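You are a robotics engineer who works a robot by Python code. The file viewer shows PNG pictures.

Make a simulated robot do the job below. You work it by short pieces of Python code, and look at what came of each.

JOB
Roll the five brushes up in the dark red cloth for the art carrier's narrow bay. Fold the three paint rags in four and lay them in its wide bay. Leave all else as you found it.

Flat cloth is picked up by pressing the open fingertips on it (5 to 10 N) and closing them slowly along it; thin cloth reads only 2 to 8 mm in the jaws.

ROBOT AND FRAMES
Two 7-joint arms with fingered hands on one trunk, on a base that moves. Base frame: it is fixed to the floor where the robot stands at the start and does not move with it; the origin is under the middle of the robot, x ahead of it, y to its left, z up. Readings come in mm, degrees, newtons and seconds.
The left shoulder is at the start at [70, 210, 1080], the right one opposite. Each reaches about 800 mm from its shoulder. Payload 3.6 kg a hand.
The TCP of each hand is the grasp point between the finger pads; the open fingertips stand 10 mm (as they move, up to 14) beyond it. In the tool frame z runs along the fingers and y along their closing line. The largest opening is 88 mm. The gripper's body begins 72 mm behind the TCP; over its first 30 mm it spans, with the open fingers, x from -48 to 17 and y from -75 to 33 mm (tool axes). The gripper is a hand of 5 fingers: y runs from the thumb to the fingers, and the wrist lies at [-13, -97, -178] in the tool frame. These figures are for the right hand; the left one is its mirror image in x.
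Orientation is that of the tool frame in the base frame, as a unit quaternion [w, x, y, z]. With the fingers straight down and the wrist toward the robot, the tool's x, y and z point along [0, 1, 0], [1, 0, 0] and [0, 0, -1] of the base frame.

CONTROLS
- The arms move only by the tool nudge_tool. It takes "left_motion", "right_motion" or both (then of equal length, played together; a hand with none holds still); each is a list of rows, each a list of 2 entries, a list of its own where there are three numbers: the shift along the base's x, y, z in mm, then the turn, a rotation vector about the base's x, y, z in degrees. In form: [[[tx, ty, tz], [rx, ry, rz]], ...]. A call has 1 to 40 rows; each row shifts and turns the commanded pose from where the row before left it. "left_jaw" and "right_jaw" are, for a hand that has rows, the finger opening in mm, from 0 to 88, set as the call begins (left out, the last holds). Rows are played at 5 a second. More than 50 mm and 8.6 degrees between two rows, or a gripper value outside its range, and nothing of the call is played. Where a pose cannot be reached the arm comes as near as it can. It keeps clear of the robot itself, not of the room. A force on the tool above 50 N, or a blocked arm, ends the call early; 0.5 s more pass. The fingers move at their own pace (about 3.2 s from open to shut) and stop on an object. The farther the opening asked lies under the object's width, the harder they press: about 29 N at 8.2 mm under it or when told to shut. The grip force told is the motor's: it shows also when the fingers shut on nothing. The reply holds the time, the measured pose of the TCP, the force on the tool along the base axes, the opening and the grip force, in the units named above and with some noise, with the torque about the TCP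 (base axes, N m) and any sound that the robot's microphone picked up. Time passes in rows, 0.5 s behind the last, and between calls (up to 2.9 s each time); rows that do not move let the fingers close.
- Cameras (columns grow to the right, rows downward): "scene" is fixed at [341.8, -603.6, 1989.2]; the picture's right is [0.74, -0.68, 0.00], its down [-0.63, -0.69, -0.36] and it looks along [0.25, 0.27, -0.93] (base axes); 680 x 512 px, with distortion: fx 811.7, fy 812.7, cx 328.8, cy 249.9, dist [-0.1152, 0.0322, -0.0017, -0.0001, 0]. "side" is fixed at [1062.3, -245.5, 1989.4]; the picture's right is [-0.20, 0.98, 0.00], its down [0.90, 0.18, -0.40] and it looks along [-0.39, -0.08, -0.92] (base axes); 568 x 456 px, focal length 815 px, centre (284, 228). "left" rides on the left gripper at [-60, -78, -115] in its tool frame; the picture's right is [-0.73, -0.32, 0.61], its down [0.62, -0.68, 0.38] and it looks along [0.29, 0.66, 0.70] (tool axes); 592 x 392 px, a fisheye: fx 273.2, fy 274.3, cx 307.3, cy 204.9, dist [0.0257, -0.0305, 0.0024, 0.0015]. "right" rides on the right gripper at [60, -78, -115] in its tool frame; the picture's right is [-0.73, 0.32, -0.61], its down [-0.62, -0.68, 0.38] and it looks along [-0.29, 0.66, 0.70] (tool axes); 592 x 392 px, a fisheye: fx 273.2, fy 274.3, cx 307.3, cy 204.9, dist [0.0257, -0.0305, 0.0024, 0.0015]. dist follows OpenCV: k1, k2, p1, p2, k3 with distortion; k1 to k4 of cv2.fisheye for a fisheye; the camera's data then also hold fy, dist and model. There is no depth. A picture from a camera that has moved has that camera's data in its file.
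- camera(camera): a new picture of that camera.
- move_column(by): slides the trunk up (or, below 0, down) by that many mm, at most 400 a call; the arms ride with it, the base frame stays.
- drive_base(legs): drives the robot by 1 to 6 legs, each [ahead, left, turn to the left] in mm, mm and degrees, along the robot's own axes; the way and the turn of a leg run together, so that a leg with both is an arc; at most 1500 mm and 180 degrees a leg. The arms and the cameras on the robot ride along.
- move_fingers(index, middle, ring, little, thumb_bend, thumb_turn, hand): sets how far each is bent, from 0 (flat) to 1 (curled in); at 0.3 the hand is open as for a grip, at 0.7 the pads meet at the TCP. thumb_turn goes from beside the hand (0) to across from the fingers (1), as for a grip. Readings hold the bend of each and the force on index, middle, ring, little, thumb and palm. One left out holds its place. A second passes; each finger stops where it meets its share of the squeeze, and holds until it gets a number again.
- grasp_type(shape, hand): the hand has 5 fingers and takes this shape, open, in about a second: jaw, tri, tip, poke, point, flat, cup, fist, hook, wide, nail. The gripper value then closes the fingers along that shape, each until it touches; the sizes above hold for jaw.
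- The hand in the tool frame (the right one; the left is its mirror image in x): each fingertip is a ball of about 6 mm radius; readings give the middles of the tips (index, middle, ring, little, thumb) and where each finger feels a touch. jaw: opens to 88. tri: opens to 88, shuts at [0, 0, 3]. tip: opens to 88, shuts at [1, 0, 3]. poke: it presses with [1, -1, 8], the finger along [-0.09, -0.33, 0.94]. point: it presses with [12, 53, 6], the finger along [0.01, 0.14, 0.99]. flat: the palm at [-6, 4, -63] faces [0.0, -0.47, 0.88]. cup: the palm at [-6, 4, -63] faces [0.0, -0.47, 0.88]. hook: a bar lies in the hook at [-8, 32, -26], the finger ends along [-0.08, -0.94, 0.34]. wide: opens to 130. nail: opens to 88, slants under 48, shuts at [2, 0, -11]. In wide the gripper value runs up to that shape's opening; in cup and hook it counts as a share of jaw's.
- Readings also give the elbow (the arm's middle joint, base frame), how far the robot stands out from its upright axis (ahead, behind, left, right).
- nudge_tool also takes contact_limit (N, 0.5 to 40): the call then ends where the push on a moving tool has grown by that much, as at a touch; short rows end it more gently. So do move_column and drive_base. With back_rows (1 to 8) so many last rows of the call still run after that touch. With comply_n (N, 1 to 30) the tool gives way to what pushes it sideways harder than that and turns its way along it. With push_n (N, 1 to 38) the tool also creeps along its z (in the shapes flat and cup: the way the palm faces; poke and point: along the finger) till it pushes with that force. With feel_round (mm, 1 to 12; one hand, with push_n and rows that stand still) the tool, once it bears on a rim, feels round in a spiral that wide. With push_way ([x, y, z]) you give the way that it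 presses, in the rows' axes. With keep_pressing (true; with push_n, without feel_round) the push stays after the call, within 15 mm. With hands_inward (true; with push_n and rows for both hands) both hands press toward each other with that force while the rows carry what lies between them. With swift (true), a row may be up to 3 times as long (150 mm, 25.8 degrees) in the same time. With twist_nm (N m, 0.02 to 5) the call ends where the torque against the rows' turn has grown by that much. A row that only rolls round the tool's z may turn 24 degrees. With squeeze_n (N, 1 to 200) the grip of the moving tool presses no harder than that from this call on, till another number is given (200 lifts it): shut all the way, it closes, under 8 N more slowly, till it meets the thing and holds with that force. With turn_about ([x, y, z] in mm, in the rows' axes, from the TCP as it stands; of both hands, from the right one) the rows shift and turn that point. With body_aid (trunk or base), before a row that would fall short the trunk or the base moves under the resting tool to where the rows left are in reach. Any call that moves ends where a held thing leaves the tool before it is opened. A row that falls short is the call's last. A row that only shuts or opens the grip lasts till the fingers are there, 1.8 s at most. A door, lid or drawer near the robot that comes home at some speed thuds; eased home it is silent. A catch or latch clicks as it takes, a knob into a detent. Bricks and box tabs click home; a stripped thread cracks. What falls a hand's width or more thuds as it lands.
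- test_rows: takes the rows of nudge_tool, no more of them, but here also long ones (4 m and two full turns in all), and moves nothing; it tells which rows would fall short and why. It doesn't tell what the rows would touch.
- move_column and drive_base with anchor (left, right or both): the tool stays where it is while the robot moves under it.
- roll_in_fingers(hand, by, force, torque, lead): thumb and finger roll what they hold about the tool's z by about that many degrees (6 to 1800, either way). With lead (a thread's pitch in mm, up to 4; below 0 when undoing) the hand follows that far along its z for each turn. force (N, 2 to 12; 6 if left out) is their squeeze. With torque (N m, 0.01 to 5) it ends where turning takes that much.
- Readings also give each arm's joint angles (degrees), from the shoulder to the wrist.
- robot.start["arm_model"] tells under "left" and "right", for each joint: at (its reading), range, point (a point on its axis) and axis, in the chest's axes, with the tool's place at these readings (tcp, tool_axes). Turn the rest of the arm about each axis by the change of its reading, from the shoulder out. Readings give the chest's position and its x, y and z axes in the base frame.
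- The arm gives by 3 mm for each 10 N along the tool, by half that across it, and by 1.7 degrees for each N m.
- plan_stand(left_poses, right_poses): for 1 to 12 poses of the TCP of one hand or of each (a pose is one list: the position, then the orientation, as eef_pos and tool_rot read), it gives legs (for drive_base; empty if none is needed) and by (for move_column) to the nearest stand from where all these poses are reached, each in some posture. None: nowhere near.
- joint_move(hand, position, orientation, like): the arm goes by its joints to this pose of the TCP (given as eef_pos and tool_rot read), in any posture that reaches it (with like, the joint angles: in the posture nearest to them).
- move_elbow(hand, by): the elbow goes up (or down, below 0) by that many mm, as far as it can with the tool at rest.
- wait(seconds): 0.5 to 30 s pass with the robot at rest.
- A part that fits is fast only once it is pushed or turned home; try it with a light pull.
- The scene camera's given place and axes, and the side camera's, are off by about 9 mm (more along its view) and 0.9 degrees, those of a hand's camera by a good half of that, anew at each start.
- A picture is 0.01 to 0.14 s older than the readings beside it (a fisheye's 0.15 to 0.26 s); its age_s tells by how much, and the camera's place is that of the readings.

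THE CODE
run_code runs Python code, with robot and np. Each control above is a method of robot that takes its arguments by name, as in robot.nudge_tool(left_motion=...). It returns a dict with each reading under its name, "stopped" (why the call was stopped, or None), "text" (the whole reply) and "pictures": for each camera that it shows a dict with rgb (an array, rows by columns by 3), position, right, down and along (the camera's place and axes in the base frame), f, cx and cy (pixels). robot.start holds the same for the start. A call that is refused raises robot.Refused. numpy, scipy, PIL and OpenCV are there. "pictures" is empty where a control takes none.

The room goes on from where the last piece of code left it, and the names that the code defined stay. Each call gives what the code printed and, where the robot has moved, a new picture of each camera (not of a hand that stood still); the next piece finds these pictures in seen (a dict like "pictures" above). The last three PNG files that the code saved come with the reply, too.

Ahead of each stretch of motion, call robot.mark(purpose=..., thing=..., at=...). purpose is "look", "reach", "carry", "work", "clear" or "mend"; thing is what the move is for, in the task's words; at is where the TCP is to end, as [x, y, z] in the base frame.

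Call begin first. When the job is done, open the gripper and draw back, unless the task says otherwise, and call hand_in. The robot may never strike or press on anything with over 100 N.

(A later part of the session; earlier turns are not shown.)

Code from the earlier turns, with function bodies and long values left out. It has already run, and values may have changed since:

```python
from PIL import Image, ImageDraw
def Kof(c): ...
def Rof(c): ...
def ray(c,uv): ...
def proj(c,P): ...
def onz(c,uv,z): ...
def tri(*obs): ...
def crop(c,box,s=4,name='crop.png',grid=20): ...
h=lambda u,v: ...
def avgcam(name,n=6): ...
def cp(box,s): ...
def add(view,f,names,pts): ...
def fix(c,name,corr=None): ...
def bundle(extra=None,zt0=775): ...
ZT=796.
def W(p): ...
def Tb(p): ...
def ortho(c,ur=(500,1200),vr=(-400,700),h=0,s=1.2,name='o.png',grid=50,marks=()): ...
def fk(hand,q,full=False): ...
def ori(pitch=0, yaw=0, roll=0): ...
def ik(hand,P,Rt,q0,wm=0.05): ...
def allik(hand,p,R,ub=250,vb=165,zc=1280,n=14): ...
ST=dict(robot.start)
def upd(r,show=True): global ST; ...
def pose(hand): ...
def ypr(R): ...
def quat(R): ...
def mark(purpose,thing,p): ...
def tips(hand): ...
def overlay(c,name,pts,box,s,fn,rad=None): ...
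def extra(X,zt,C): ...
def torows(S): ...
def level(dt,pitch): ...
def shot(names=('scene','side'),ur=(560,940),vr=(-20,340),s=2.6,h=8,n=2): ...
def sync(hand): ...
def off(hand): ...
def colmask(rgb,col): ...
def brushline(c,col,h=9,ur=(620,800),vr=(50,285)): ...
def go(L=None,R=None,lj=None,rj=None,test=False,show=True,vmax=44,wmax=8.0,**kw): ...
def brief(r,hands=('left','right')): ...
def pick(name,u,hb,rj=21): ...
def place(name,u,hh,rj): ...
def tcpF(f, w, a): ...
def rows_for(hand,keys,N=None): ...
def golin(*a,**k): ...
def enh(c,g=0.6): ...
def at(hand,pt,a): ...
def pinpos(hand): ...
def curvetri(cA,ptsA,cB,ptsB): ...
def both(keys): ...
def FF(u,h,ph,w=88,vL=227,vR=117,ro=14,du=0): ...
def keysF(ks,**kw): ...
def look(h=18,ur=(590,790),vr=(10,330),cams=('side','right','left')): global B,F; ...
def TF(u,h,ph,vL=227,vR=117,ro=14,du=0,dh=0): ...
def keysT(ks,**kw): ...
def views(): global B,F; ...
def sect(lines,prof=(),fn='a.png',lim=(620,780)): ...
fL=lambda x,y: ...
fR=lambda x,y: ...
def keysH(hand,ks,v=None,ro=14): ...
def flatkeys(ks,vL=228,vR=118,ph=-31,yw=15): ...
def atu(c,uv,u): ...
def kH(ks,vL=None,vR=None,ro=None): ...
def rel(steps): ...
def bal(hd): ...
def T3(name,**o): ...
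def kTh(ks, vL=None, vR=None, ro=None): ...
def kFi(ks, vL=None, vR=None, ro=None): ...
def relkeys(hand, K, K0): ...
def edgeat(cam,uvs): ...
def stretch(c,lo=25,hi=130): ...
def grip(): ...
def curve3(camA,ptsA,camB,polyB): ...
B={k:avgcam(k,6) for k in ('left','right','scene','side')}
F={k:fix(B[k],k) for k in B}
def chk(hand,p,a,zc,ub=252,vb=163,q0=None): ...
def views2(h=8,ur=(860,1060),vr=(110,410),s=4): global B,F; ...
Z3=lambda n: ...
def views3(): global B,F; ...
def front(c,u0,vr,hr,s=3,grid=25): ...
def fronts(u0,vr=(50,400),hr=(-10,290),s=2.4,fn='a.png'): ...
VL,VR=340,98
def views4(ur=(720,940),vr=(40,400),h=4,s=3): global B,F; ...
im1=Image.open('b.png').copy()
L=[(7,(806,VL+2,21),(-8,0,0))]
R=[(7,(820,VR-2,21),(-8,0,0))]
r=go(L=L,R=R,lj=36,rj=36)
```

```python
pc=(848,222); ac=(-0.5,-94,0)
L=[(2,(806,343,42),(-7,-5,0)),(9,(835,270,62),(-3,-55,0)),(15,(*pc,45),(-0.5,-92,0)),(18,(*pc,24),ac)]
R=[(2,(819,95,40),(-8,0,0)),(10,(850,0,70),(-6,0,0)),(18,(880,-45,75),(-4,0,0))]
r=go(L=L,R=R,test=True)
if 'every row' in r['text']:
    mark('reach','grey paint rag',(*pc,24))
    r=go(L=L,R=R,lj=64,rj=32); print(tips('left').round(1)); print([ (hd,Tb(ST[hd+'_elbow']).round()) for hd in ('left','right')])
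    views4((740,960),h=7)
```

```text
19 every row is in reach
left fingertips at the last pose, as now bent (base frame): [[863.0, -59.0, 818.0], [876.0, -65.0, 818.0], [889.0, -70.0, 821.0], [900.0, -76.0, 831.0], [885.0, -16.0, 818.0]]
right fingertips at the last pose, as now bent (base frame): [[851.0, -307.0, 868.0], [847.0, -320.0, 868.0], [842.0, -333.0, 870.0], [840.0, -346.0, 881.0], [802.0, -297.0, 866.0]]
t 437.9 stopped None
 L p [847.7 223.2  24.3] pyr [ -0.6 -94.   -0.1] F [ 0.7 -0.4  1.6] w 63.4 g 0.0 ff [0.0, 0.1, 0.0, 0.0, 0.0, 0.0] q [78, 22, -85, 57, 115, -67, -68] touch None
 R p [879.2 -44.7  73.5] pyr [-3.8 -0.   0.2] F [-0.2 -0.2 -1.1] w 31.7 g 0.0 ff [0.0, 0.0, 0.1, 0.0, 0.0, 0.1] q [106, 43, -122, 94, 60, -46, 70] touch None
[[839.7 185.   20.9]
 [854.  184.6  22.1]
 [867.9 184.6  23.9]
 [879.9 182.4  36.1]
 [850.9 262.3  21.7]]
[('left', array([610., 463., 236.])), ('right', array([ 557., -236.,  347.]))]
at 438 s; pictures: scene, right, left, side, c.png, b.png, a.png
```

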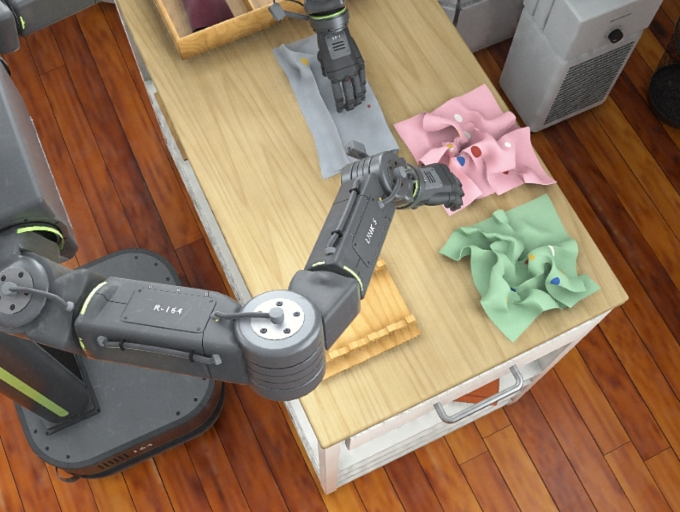

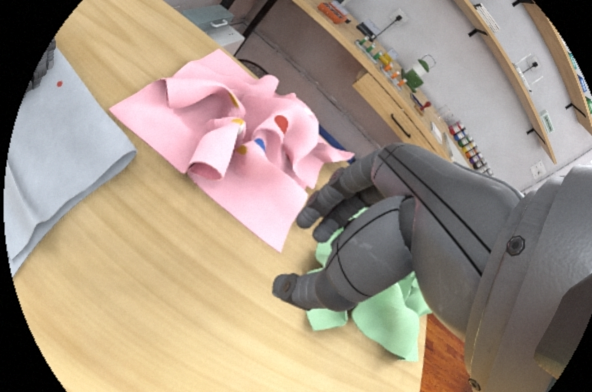

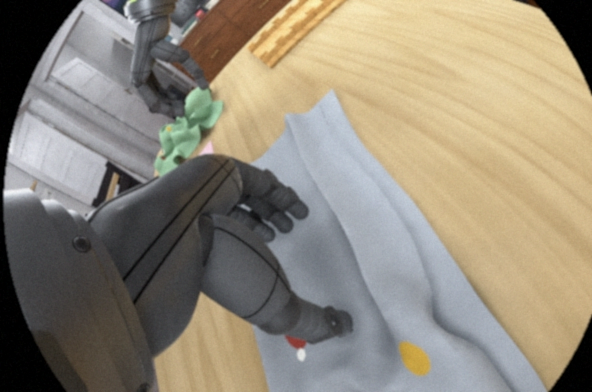

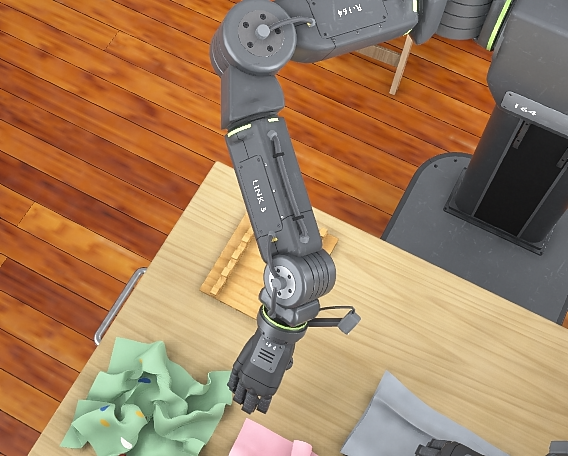

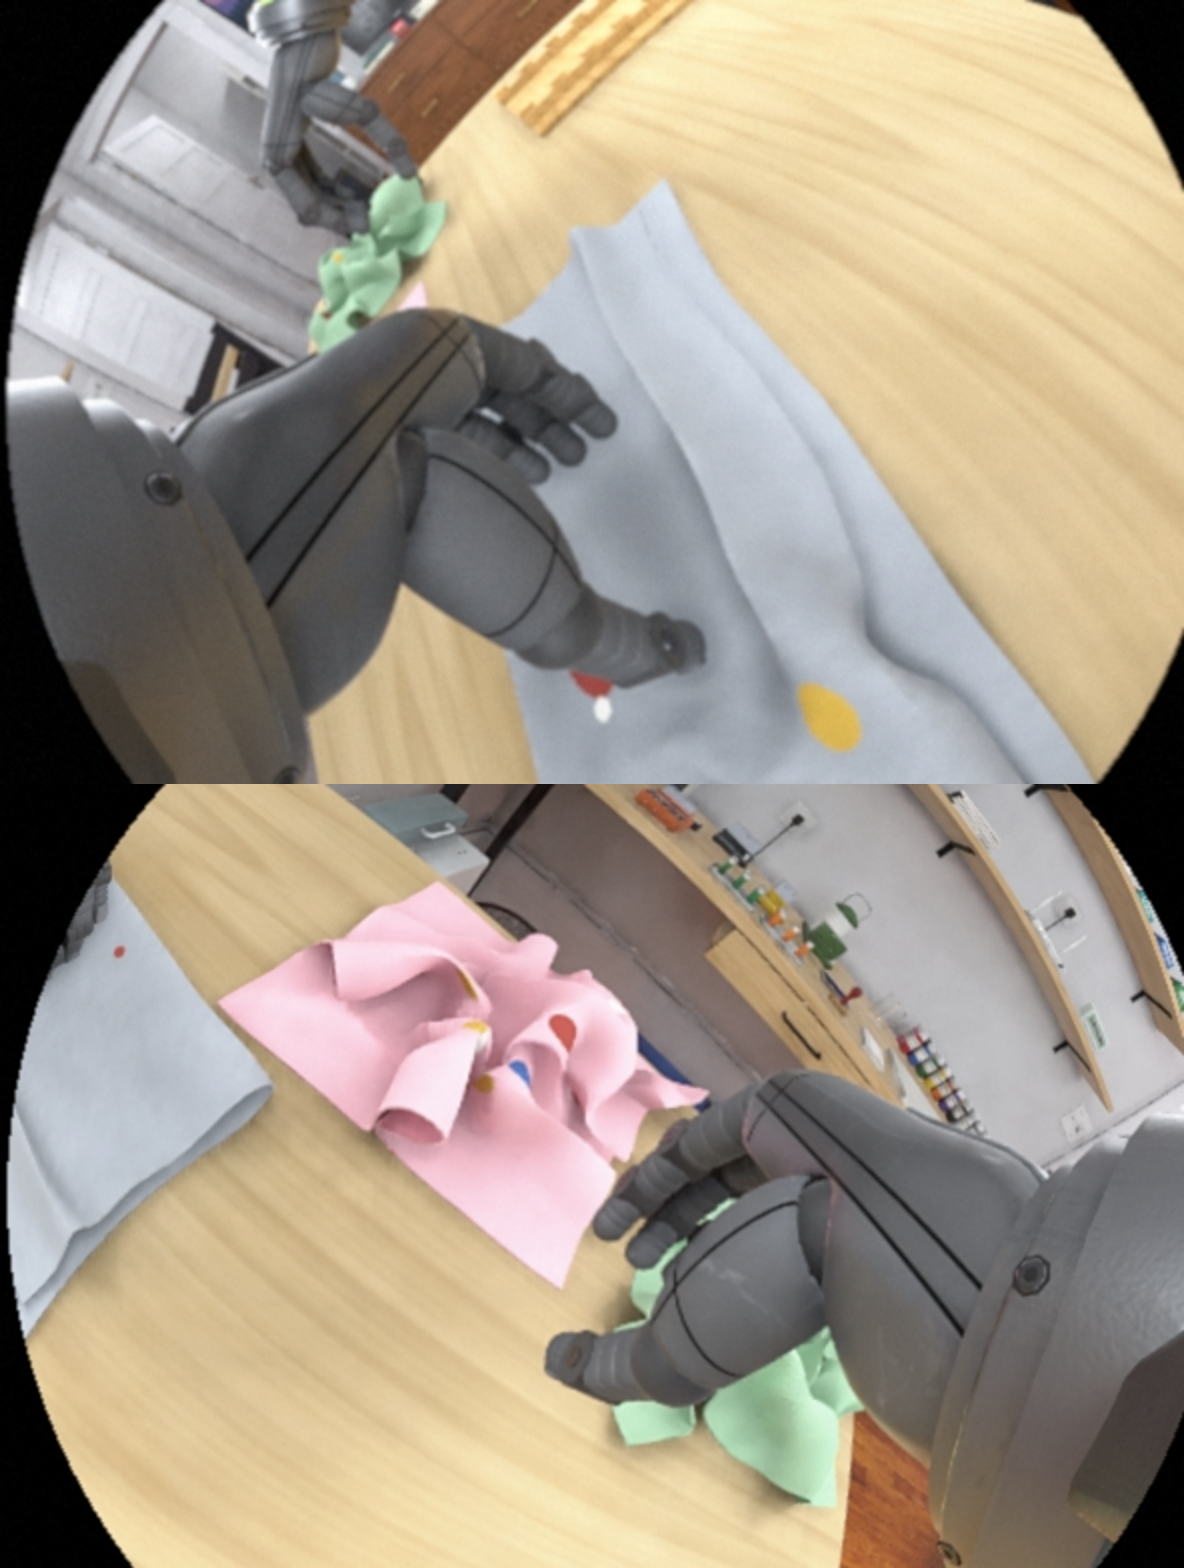

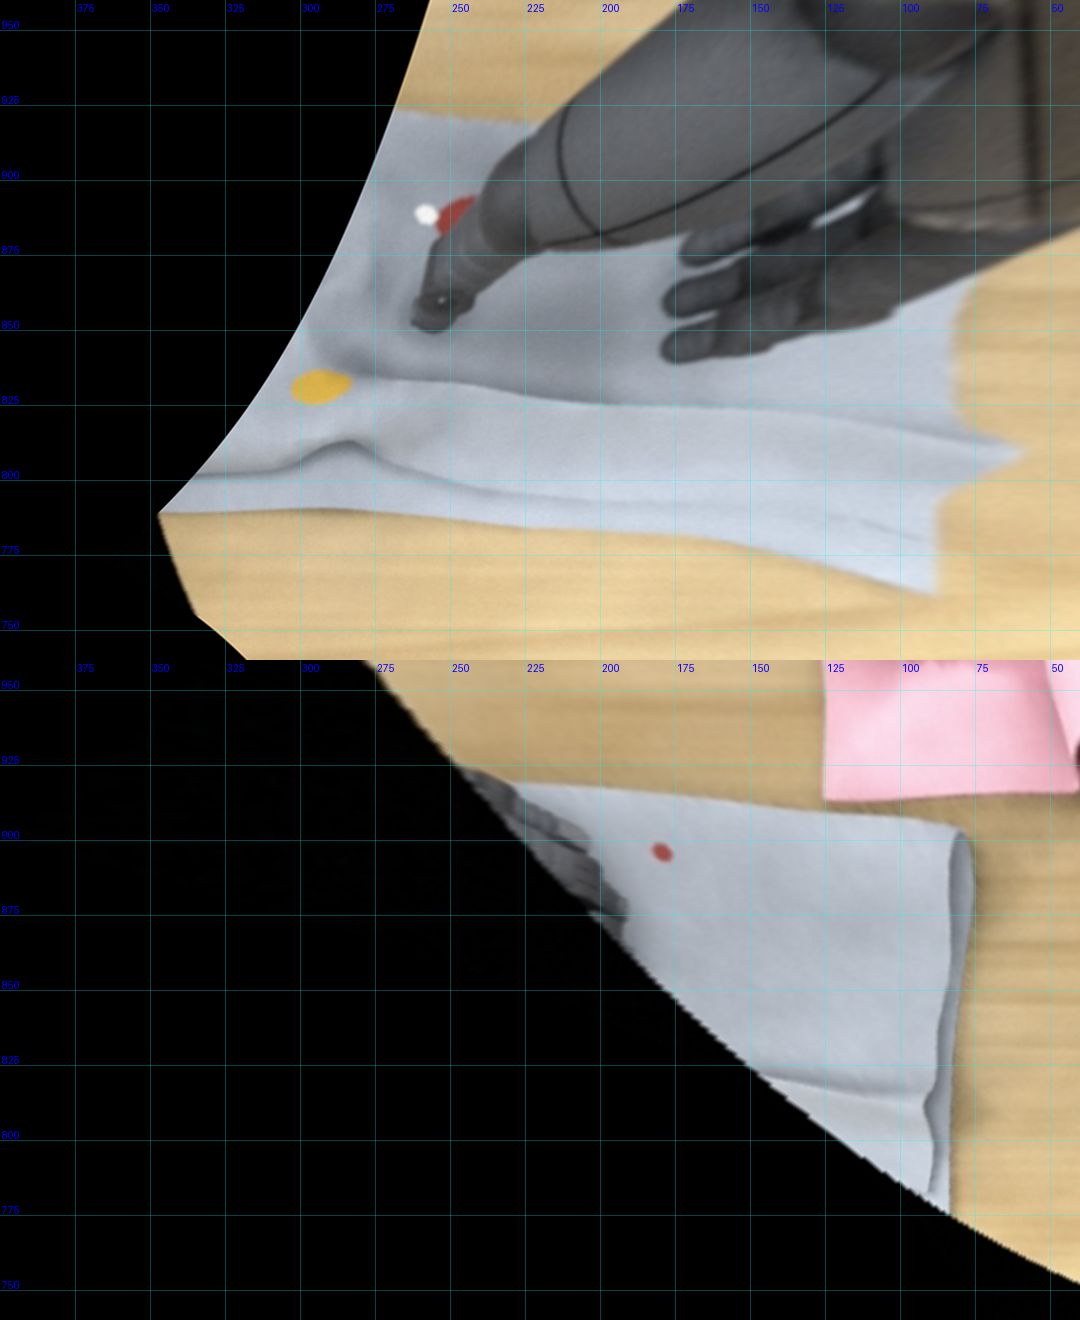

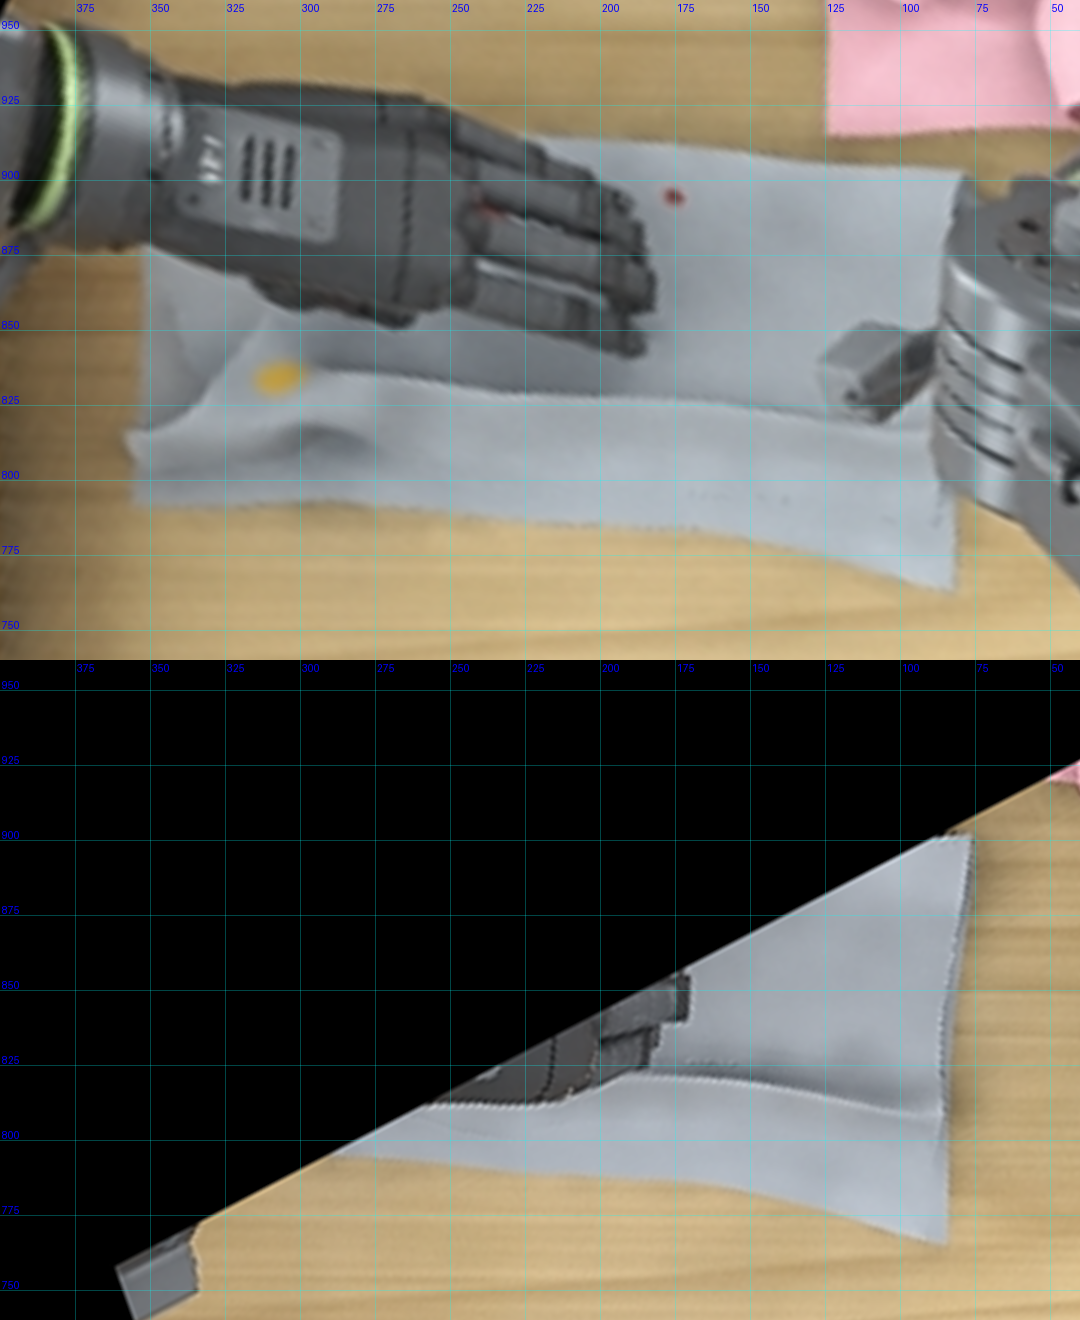

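```python
mark('work','grey paint rag',(848,217,16))
r=robot.nudge_tool(left_motion=rel([(0,-3,-2),(0,-2.5,-3)])+Z3(4),push_n=7); upd(r)
r=robot.nudge_tool(left_motion=Z3(6),left_jaw=30,push_n=7); upd(r); sync('left'); grip()
views4((740,960),h=7)
```

```text
t 439.3 stopped None
 L p [848.1 218.1  16.3] pyr [ -0.6 -94.   -0.1] F [ 0.2 -0.   1.8] w 63.4 g 0.0 ff [0.0, 0.0, 0.0, 0.0, 0.0, 0.1] q [77, 21, -85, 56, 115, -66, -68] touch None
 R p [879.1 -44.8  73.4] pyr [-3.8 -0.   0.2] F [-0.2  0.  -1. ] w 31.7 g 0.1 ff [0.0, 0.1, 0.0, 0.1, 0.1, 0.0] q [106, 43, -122, 94, 60, -46, 70] touch None
t 441.8 stopped None
 L p [847.5 216.3  15.4] pyr [ -0.7 -94.    0. ] F [-0.3 -1.7  8.5] w 11.3 g 0.6 ff [0.1, 0.0, 0.0, 0.1, 0.0, 0.1] q [77, 21, -85, 56, 114, -66, -69] touch None
 R p [878.6 -45.1  73.6] pyr [-3.8 -0.   0.2] F [-0.3 -0.3 -1.4] w 31.7 g 0.0 ff [0.0, 0.0, 0.1, 0.0, 0.0, 0.0] q [106, 42, -122, 94, 60, -46, 70] touch None
left 21.4 [[-4.8, 11.4, 3.3], [8.9, 11.6, 2.7], [23.2, 7.1, -0.7], [0.2, -9.4, 2.1]]
right 45.2 [[4.3, 21.8, 2.9], [-9.3, 21.7, 3.3], [-23.0, 21.0, 1.2], [-0.4, -23.2, 2.9]]
at 442 s; pictures: scene, left, side, c.png, b.png, a.png
```

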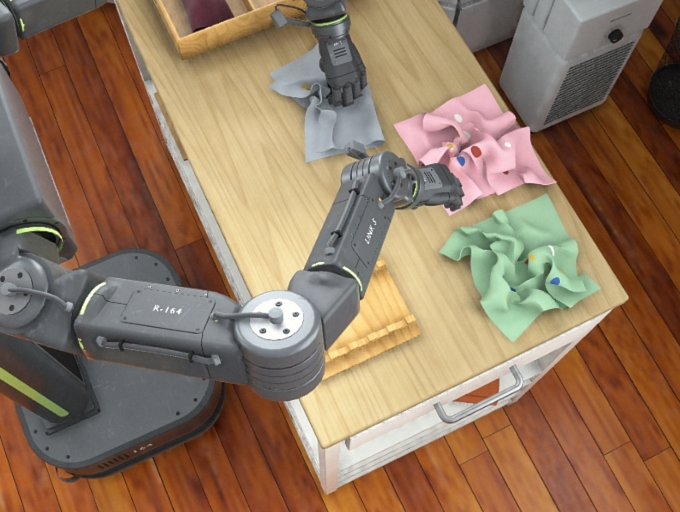

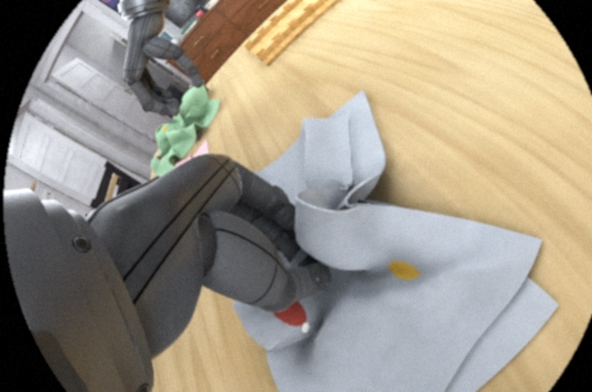

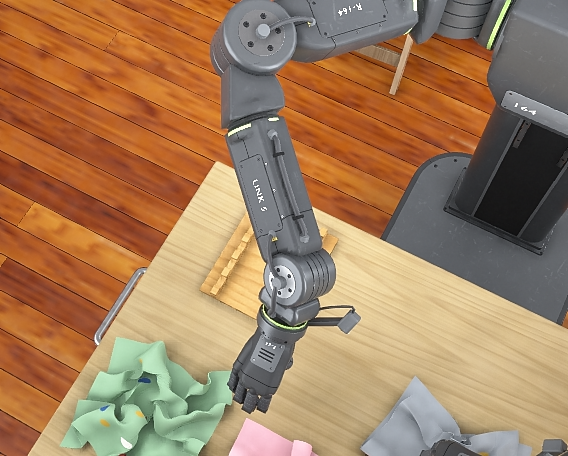

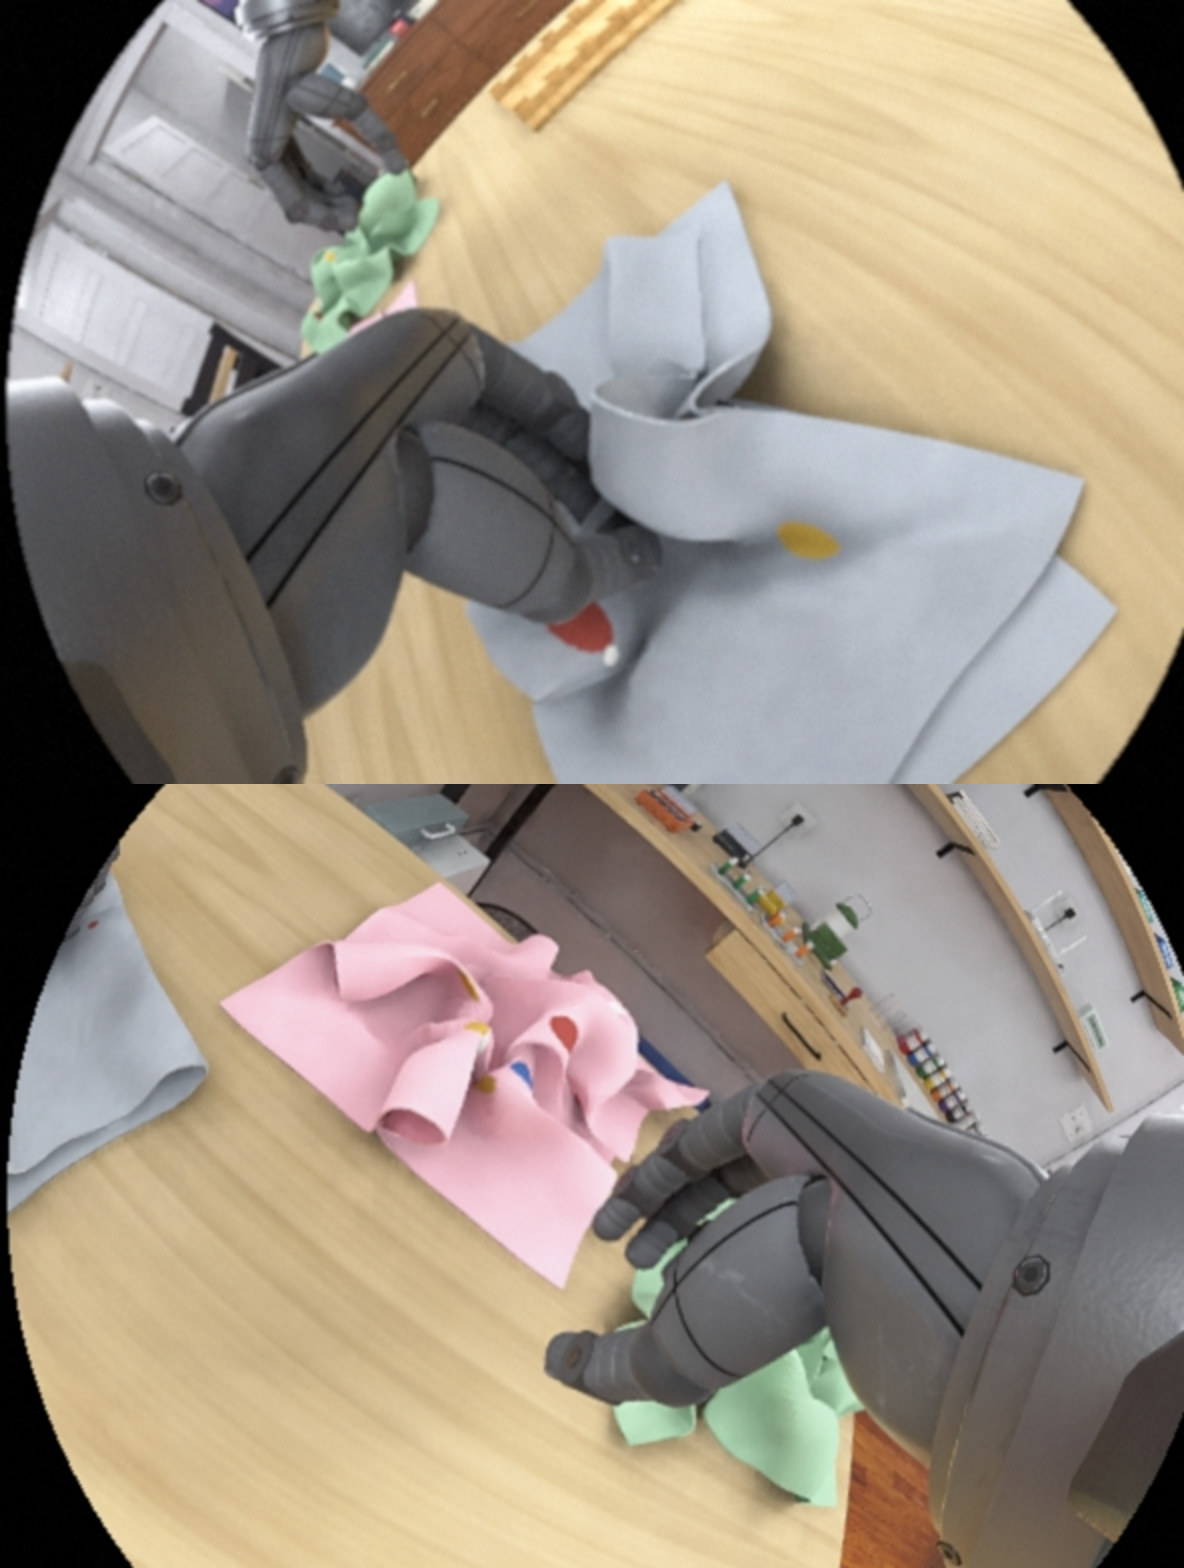

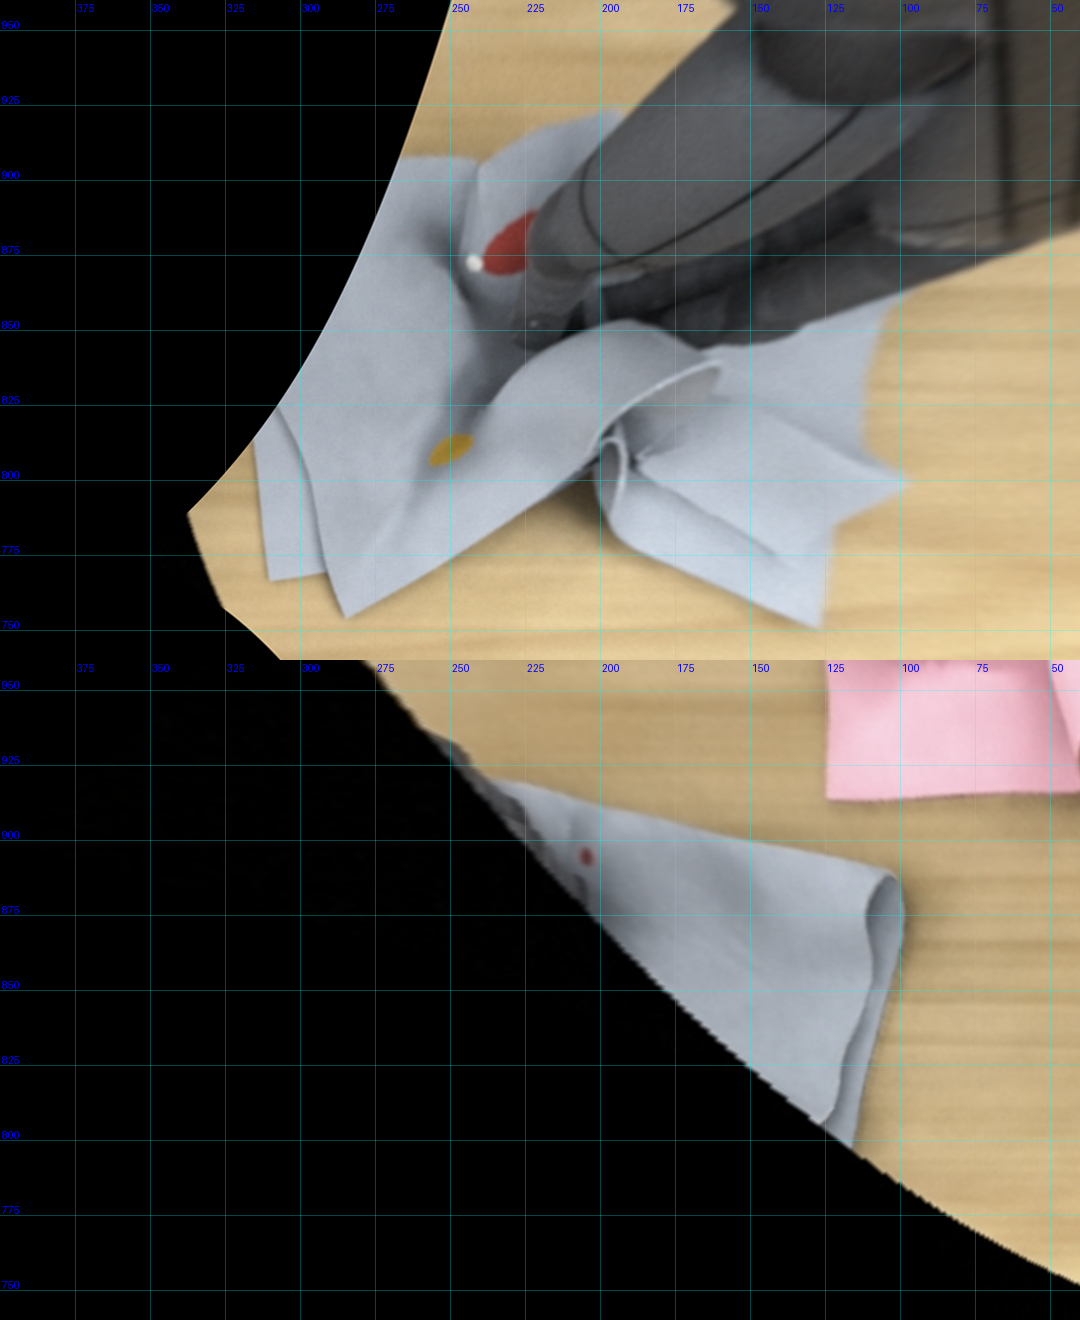

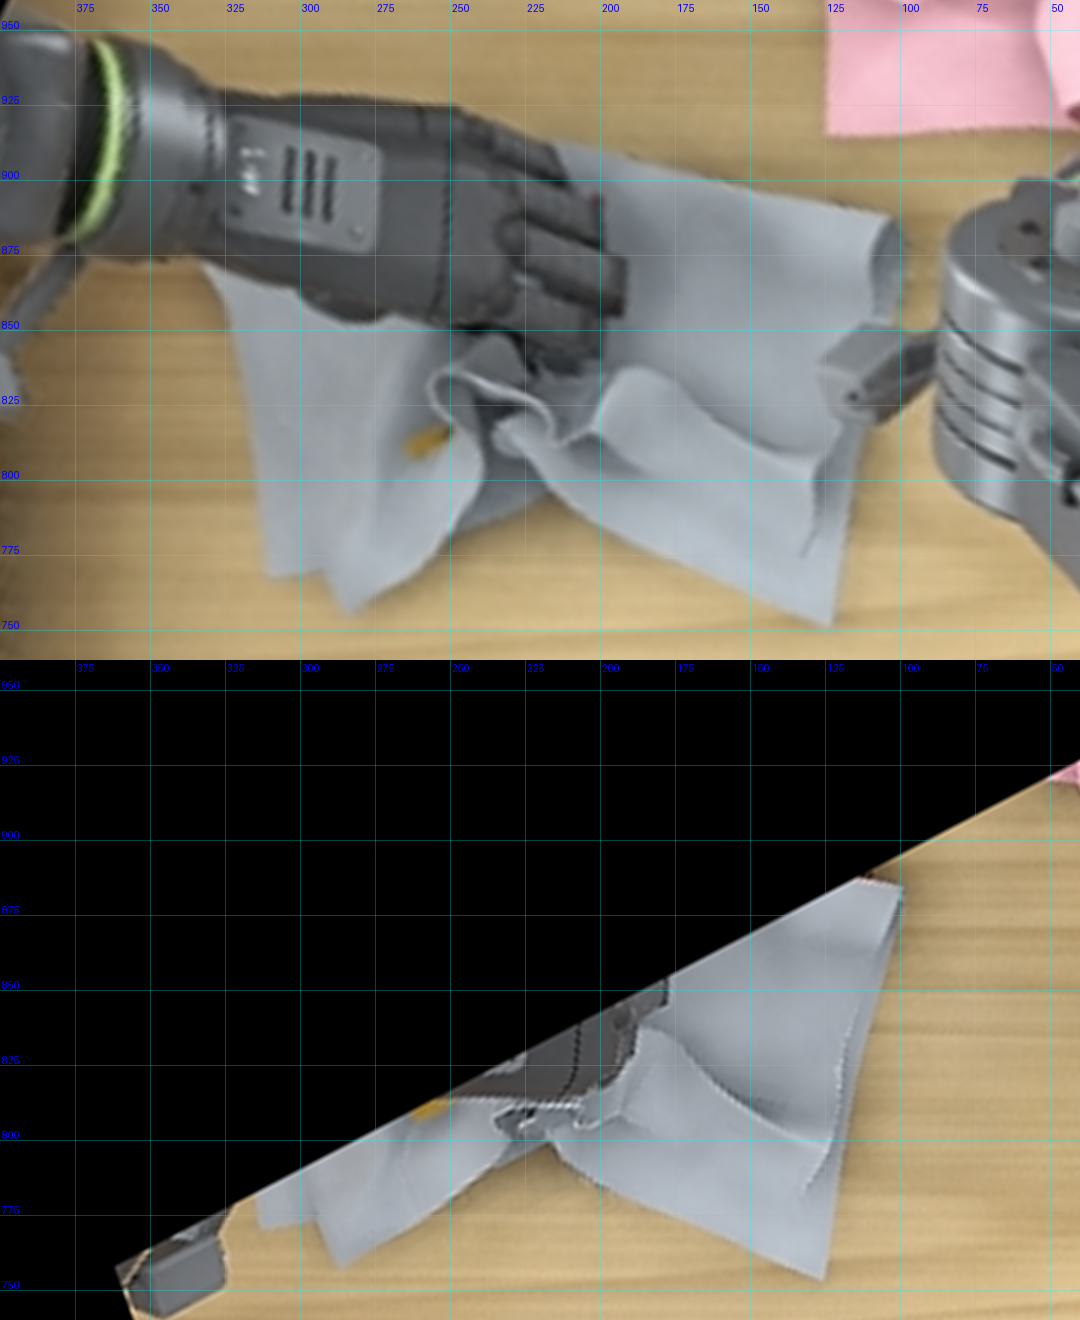

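```python
r=robot.nudge_tool(left_motion=rel([(0,0,0.9),(0,0,0.9)])+Z3(3),left_jaw=0); upd(r); sync('left'); grip()
L=[(3,(847,217,32),(-0.5,-94,0)),(12,(845,220,150),(-3,-90,0))]
r=go(L=L,test=True)
if 'every row' in r['text']:
    mark('work','grey paint rag',(845,220,150))
    r=go(L=L); grip()
    views3(); crop(B['side'],(350,330,568,456),5,'b.png',10)
```

```text
t 443.3 stopped None
 L p [847.4 217.2  15.4] pyr [ -0.7 -94.   -0.1] F [-0.1  0.2  5.9] w 4.8 g 29.6 ff [0.0, 0.0, 0.0, 0.0, 0.1, 0.1] q [77, 21, -84, 56, 114, -66, -69] touch None
 R p [878.8 -44.8  73.7] pyr [-3.8 -0.   0.2] F [-0.5 -0.1 -0.8] w 31.7 g 0.1 ff [0.0, 0.0, 0.0, 0.0, 0.0, 0.1] q [106, 42, -122, 94, 60, -46, 70] touch None
left 15.2 [[-5.6, 9.9, 2.8], [8.8, 8.0, 3.2], [22.7, 3.6, 1.0], [-0.8, -4.3, 0.5]]
right 45.2 [[4.3, 21.8, 2.9], [-9.3, 21.7, 3.3], [-23.0, 21.0, 1.2], [-0.4, -23.2, 2.9]]
12 every row is in reach
left fingertips at the last pose, as now bent (base frame): [[864.0, -48.0, 944.0], [878.0, -51.0, 944.0], [893.0, -52.0, 946.0], [905.0, -56.0, 957.0], [873.0, -37.0, 945.0]]
t 446.5 stopped None
 L p [845.5 220.2 150.6] pyr [ -2.5 -90.1   0. ] F [ 0.7 -0.9  0.9] w 3.6 g 29.1 ff [0.0, 0.0, 0.1, 0.0, 0.1, 0.0] q [88, 26, -81, 65, 117, -73, -55] touch None
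left 14.3 [[-5.2, 9.0, 3.6], [9.7, 7.6, 3.6], [23.3, 3.4, 1.0], [-0.8, -4.3, 0.5]]
right 45.2 [[4.3, 21.8, 2.9], [-9.3, 21.7, 3.3], [-23.0, 21.0, 1.2], [-0.4, -23.2, 2.9]]
at 448 s; pictures: scene, left, side, c.png, a.png, b.png
```

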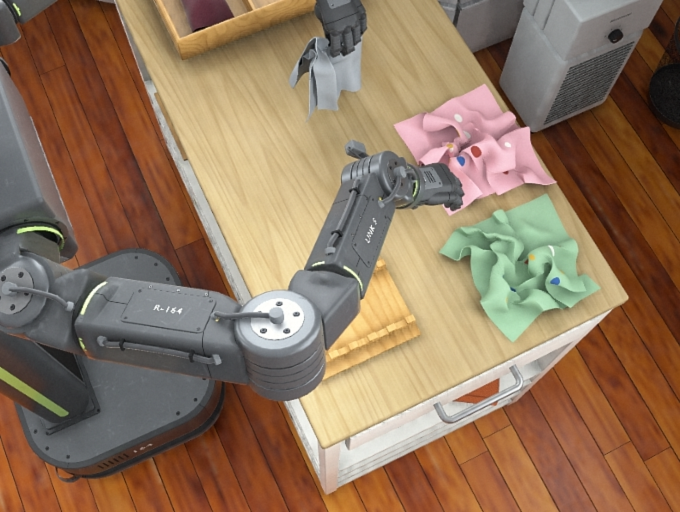

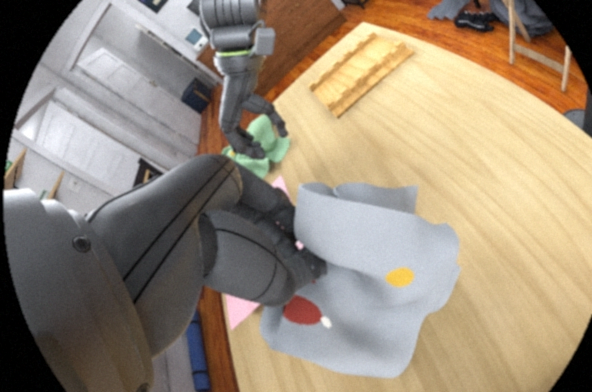

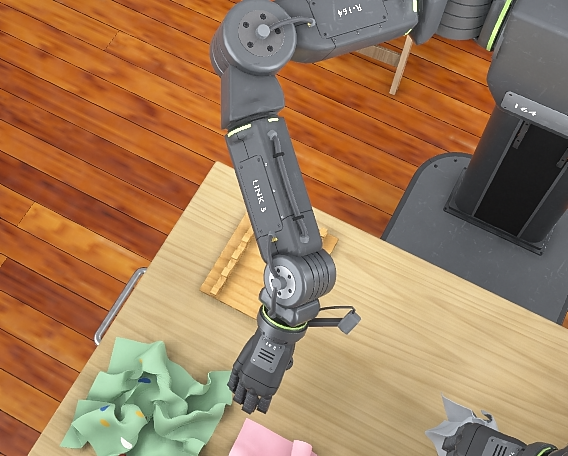

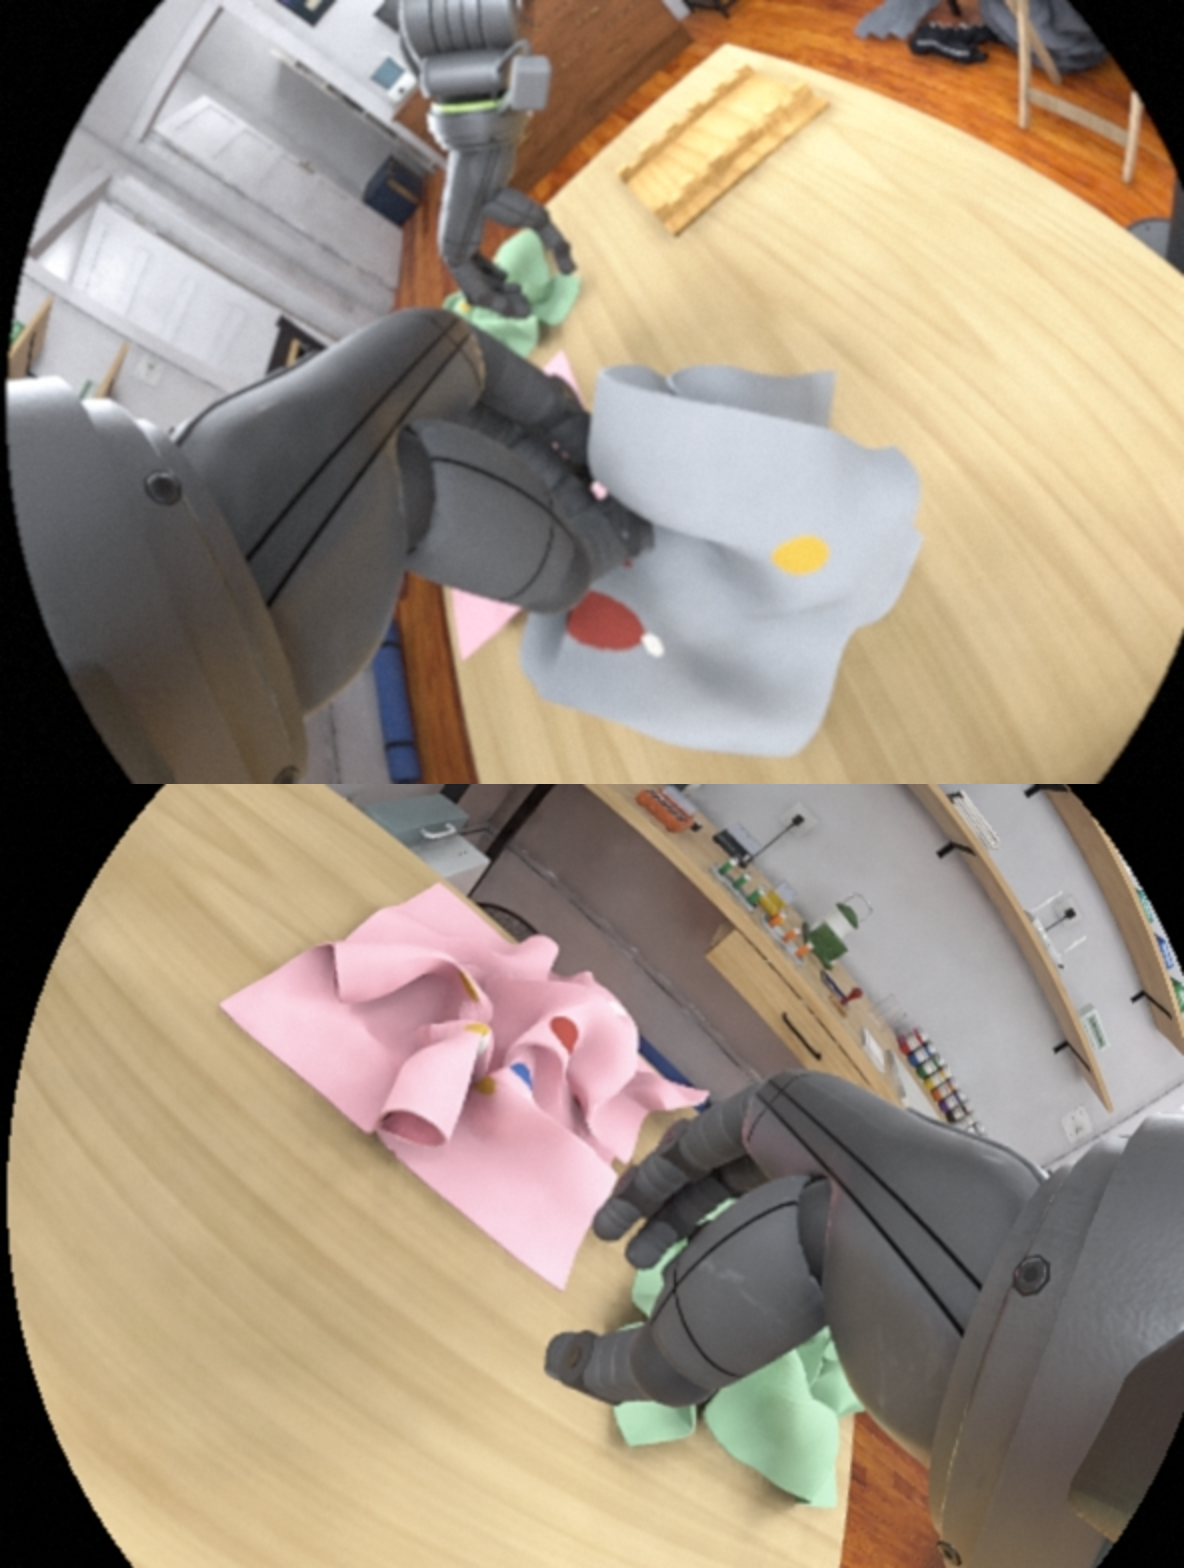

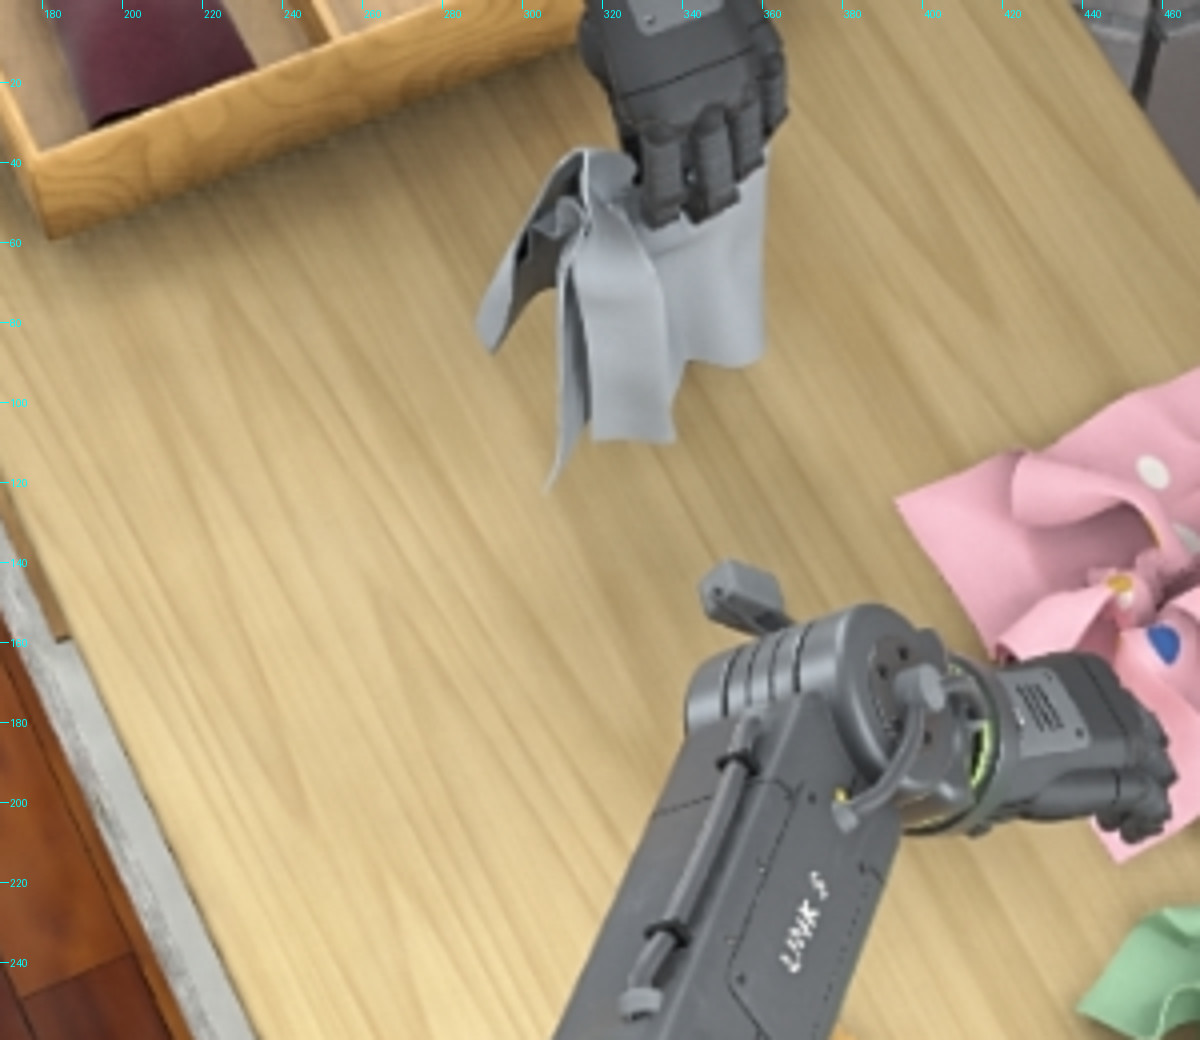

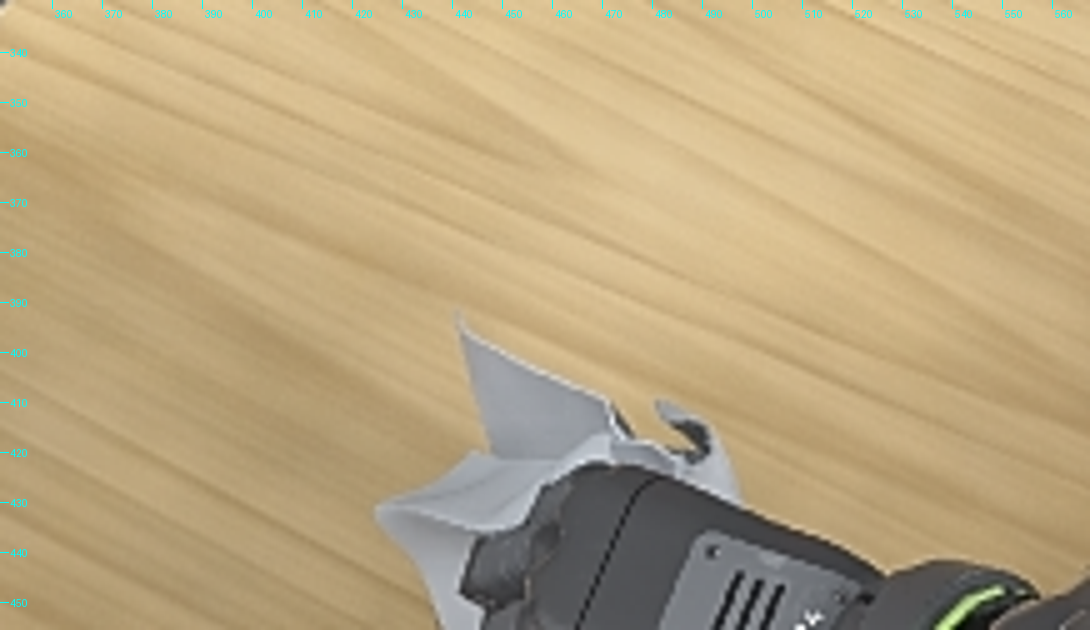

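```python
Fx=F
T3('R low corner',scene=(306,123),side=(441,392),left=(417,187))
T3('R up corner',scene=(317.5,109),side=(445,419.5))
T3('R hem ridge',scene=(338,109.5),side=(425,431.5))
T3('L corner',scene=(293,88),side=(482,410))
T3('L corner',scene=(293,88),side=(482,410),left=(447,225))
T3('top loop',scene=(316,37),left=(301,185))
T3('L crease end?',scene=(360,38),left=(262,325))
for h in (40,50,60): print(h,Tb(onz(F['scene'],[(360,89)],ZT+h)).round())
print(tips('left').round())
```

```text
R low corner [768.6 163.8  59.4] [1.3, 2.1, 1.8]
R up corner [799.6 185.7  48. ] [0.9, 0.9]
R hem ridge [828.4 167.5  52.8] [0.9, 0.9]
L corner [772.6 221.9  78.8] [1.2, 1.2]
L corner [771.7 220.4  81.8] [1.7, 2.2, 2.1]
top loop [813.  216.4 194.4] [1.8, 1.8]
L crease end? [898.7 227.1 136.8] [3.6, 3.6]
40 [[886. 193.  40.]]
50 [[882. 187.  50.]]
60 [[879. 181.  60.]]
[[840. 211. 147.]
 [855. 212. 147.]
 [869. 217. 150.]
 [881. 217. 161.]
 [845. 224. 150.]]
at 448 s; pictures: none, as the robot has not moved
```

```python
L=[(4,(850,290,185),(-10,-72,3)),(10,(885,480,192),(-28,-35,9)),(17,(915,655,165),(-48,0,15))]
r=go(L=L,test=True)
if 'every row' in r['text']:
    mark('carry','grey paint rag',(868,660,32))
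    r=go(L=L); grip(); print([ (hd,Tb(ST[hd+'_elbow']).round()) for hd in ('left','right')])
def viewL(ur=(760,1040),vr=(380,780),h=12,s=3):
    global B,F
    B['left']=avgcam('left',4); F['left']=fix(B['left'],'left')
    Image.fromarray(enh(B['left'],.9)['rgb']).resize((1480,980),Image.BICUBIC).save('c.png')
    ortho(F['left'],ur,vr,h,s,'b.png',25)
viewL()
```

```text
18 every row is in reach
left fingertips at the last pose, as now bent (base frame): [[1076.0, 347.0, 965.0], [1077.0, 362.0, 967.0], [1074.0, 375.0, 967.0], [1067.0, 387.0, 977.0], [1067.0, 353.0, 958.0]]
t 452.6 stopped None
 L p [915.2 655.1 165.9] pyr [-47.9  -0.1  14.9] F [ 2.3  1.9 -0.7] w 0.2 g 29.1 ff [0.1, 0.1, 0.0, 0.1, 0.0, 0.0] q [47, 70, -49, 87, -6, -24, 73] touch None
left 13.8 [[-6.0, 9.5, 3.5], [5.1, 9.3, 4.8], [22.5, 1.5, -0.4], [-1.0, -3.2, 1.7]]
right 45.2 [[4.3, 21.8, 2.9], [-9.3, 21.7, 3.3], [-23.0, 21.0, 1.2], [-0.4, -23.2, 2.9]]
[('left', array([427., 654., 223.])), ('right', array([ 558., -236.,  347.]))]
at 453 s; pictures: scene, left, side, c.png, b.png
```

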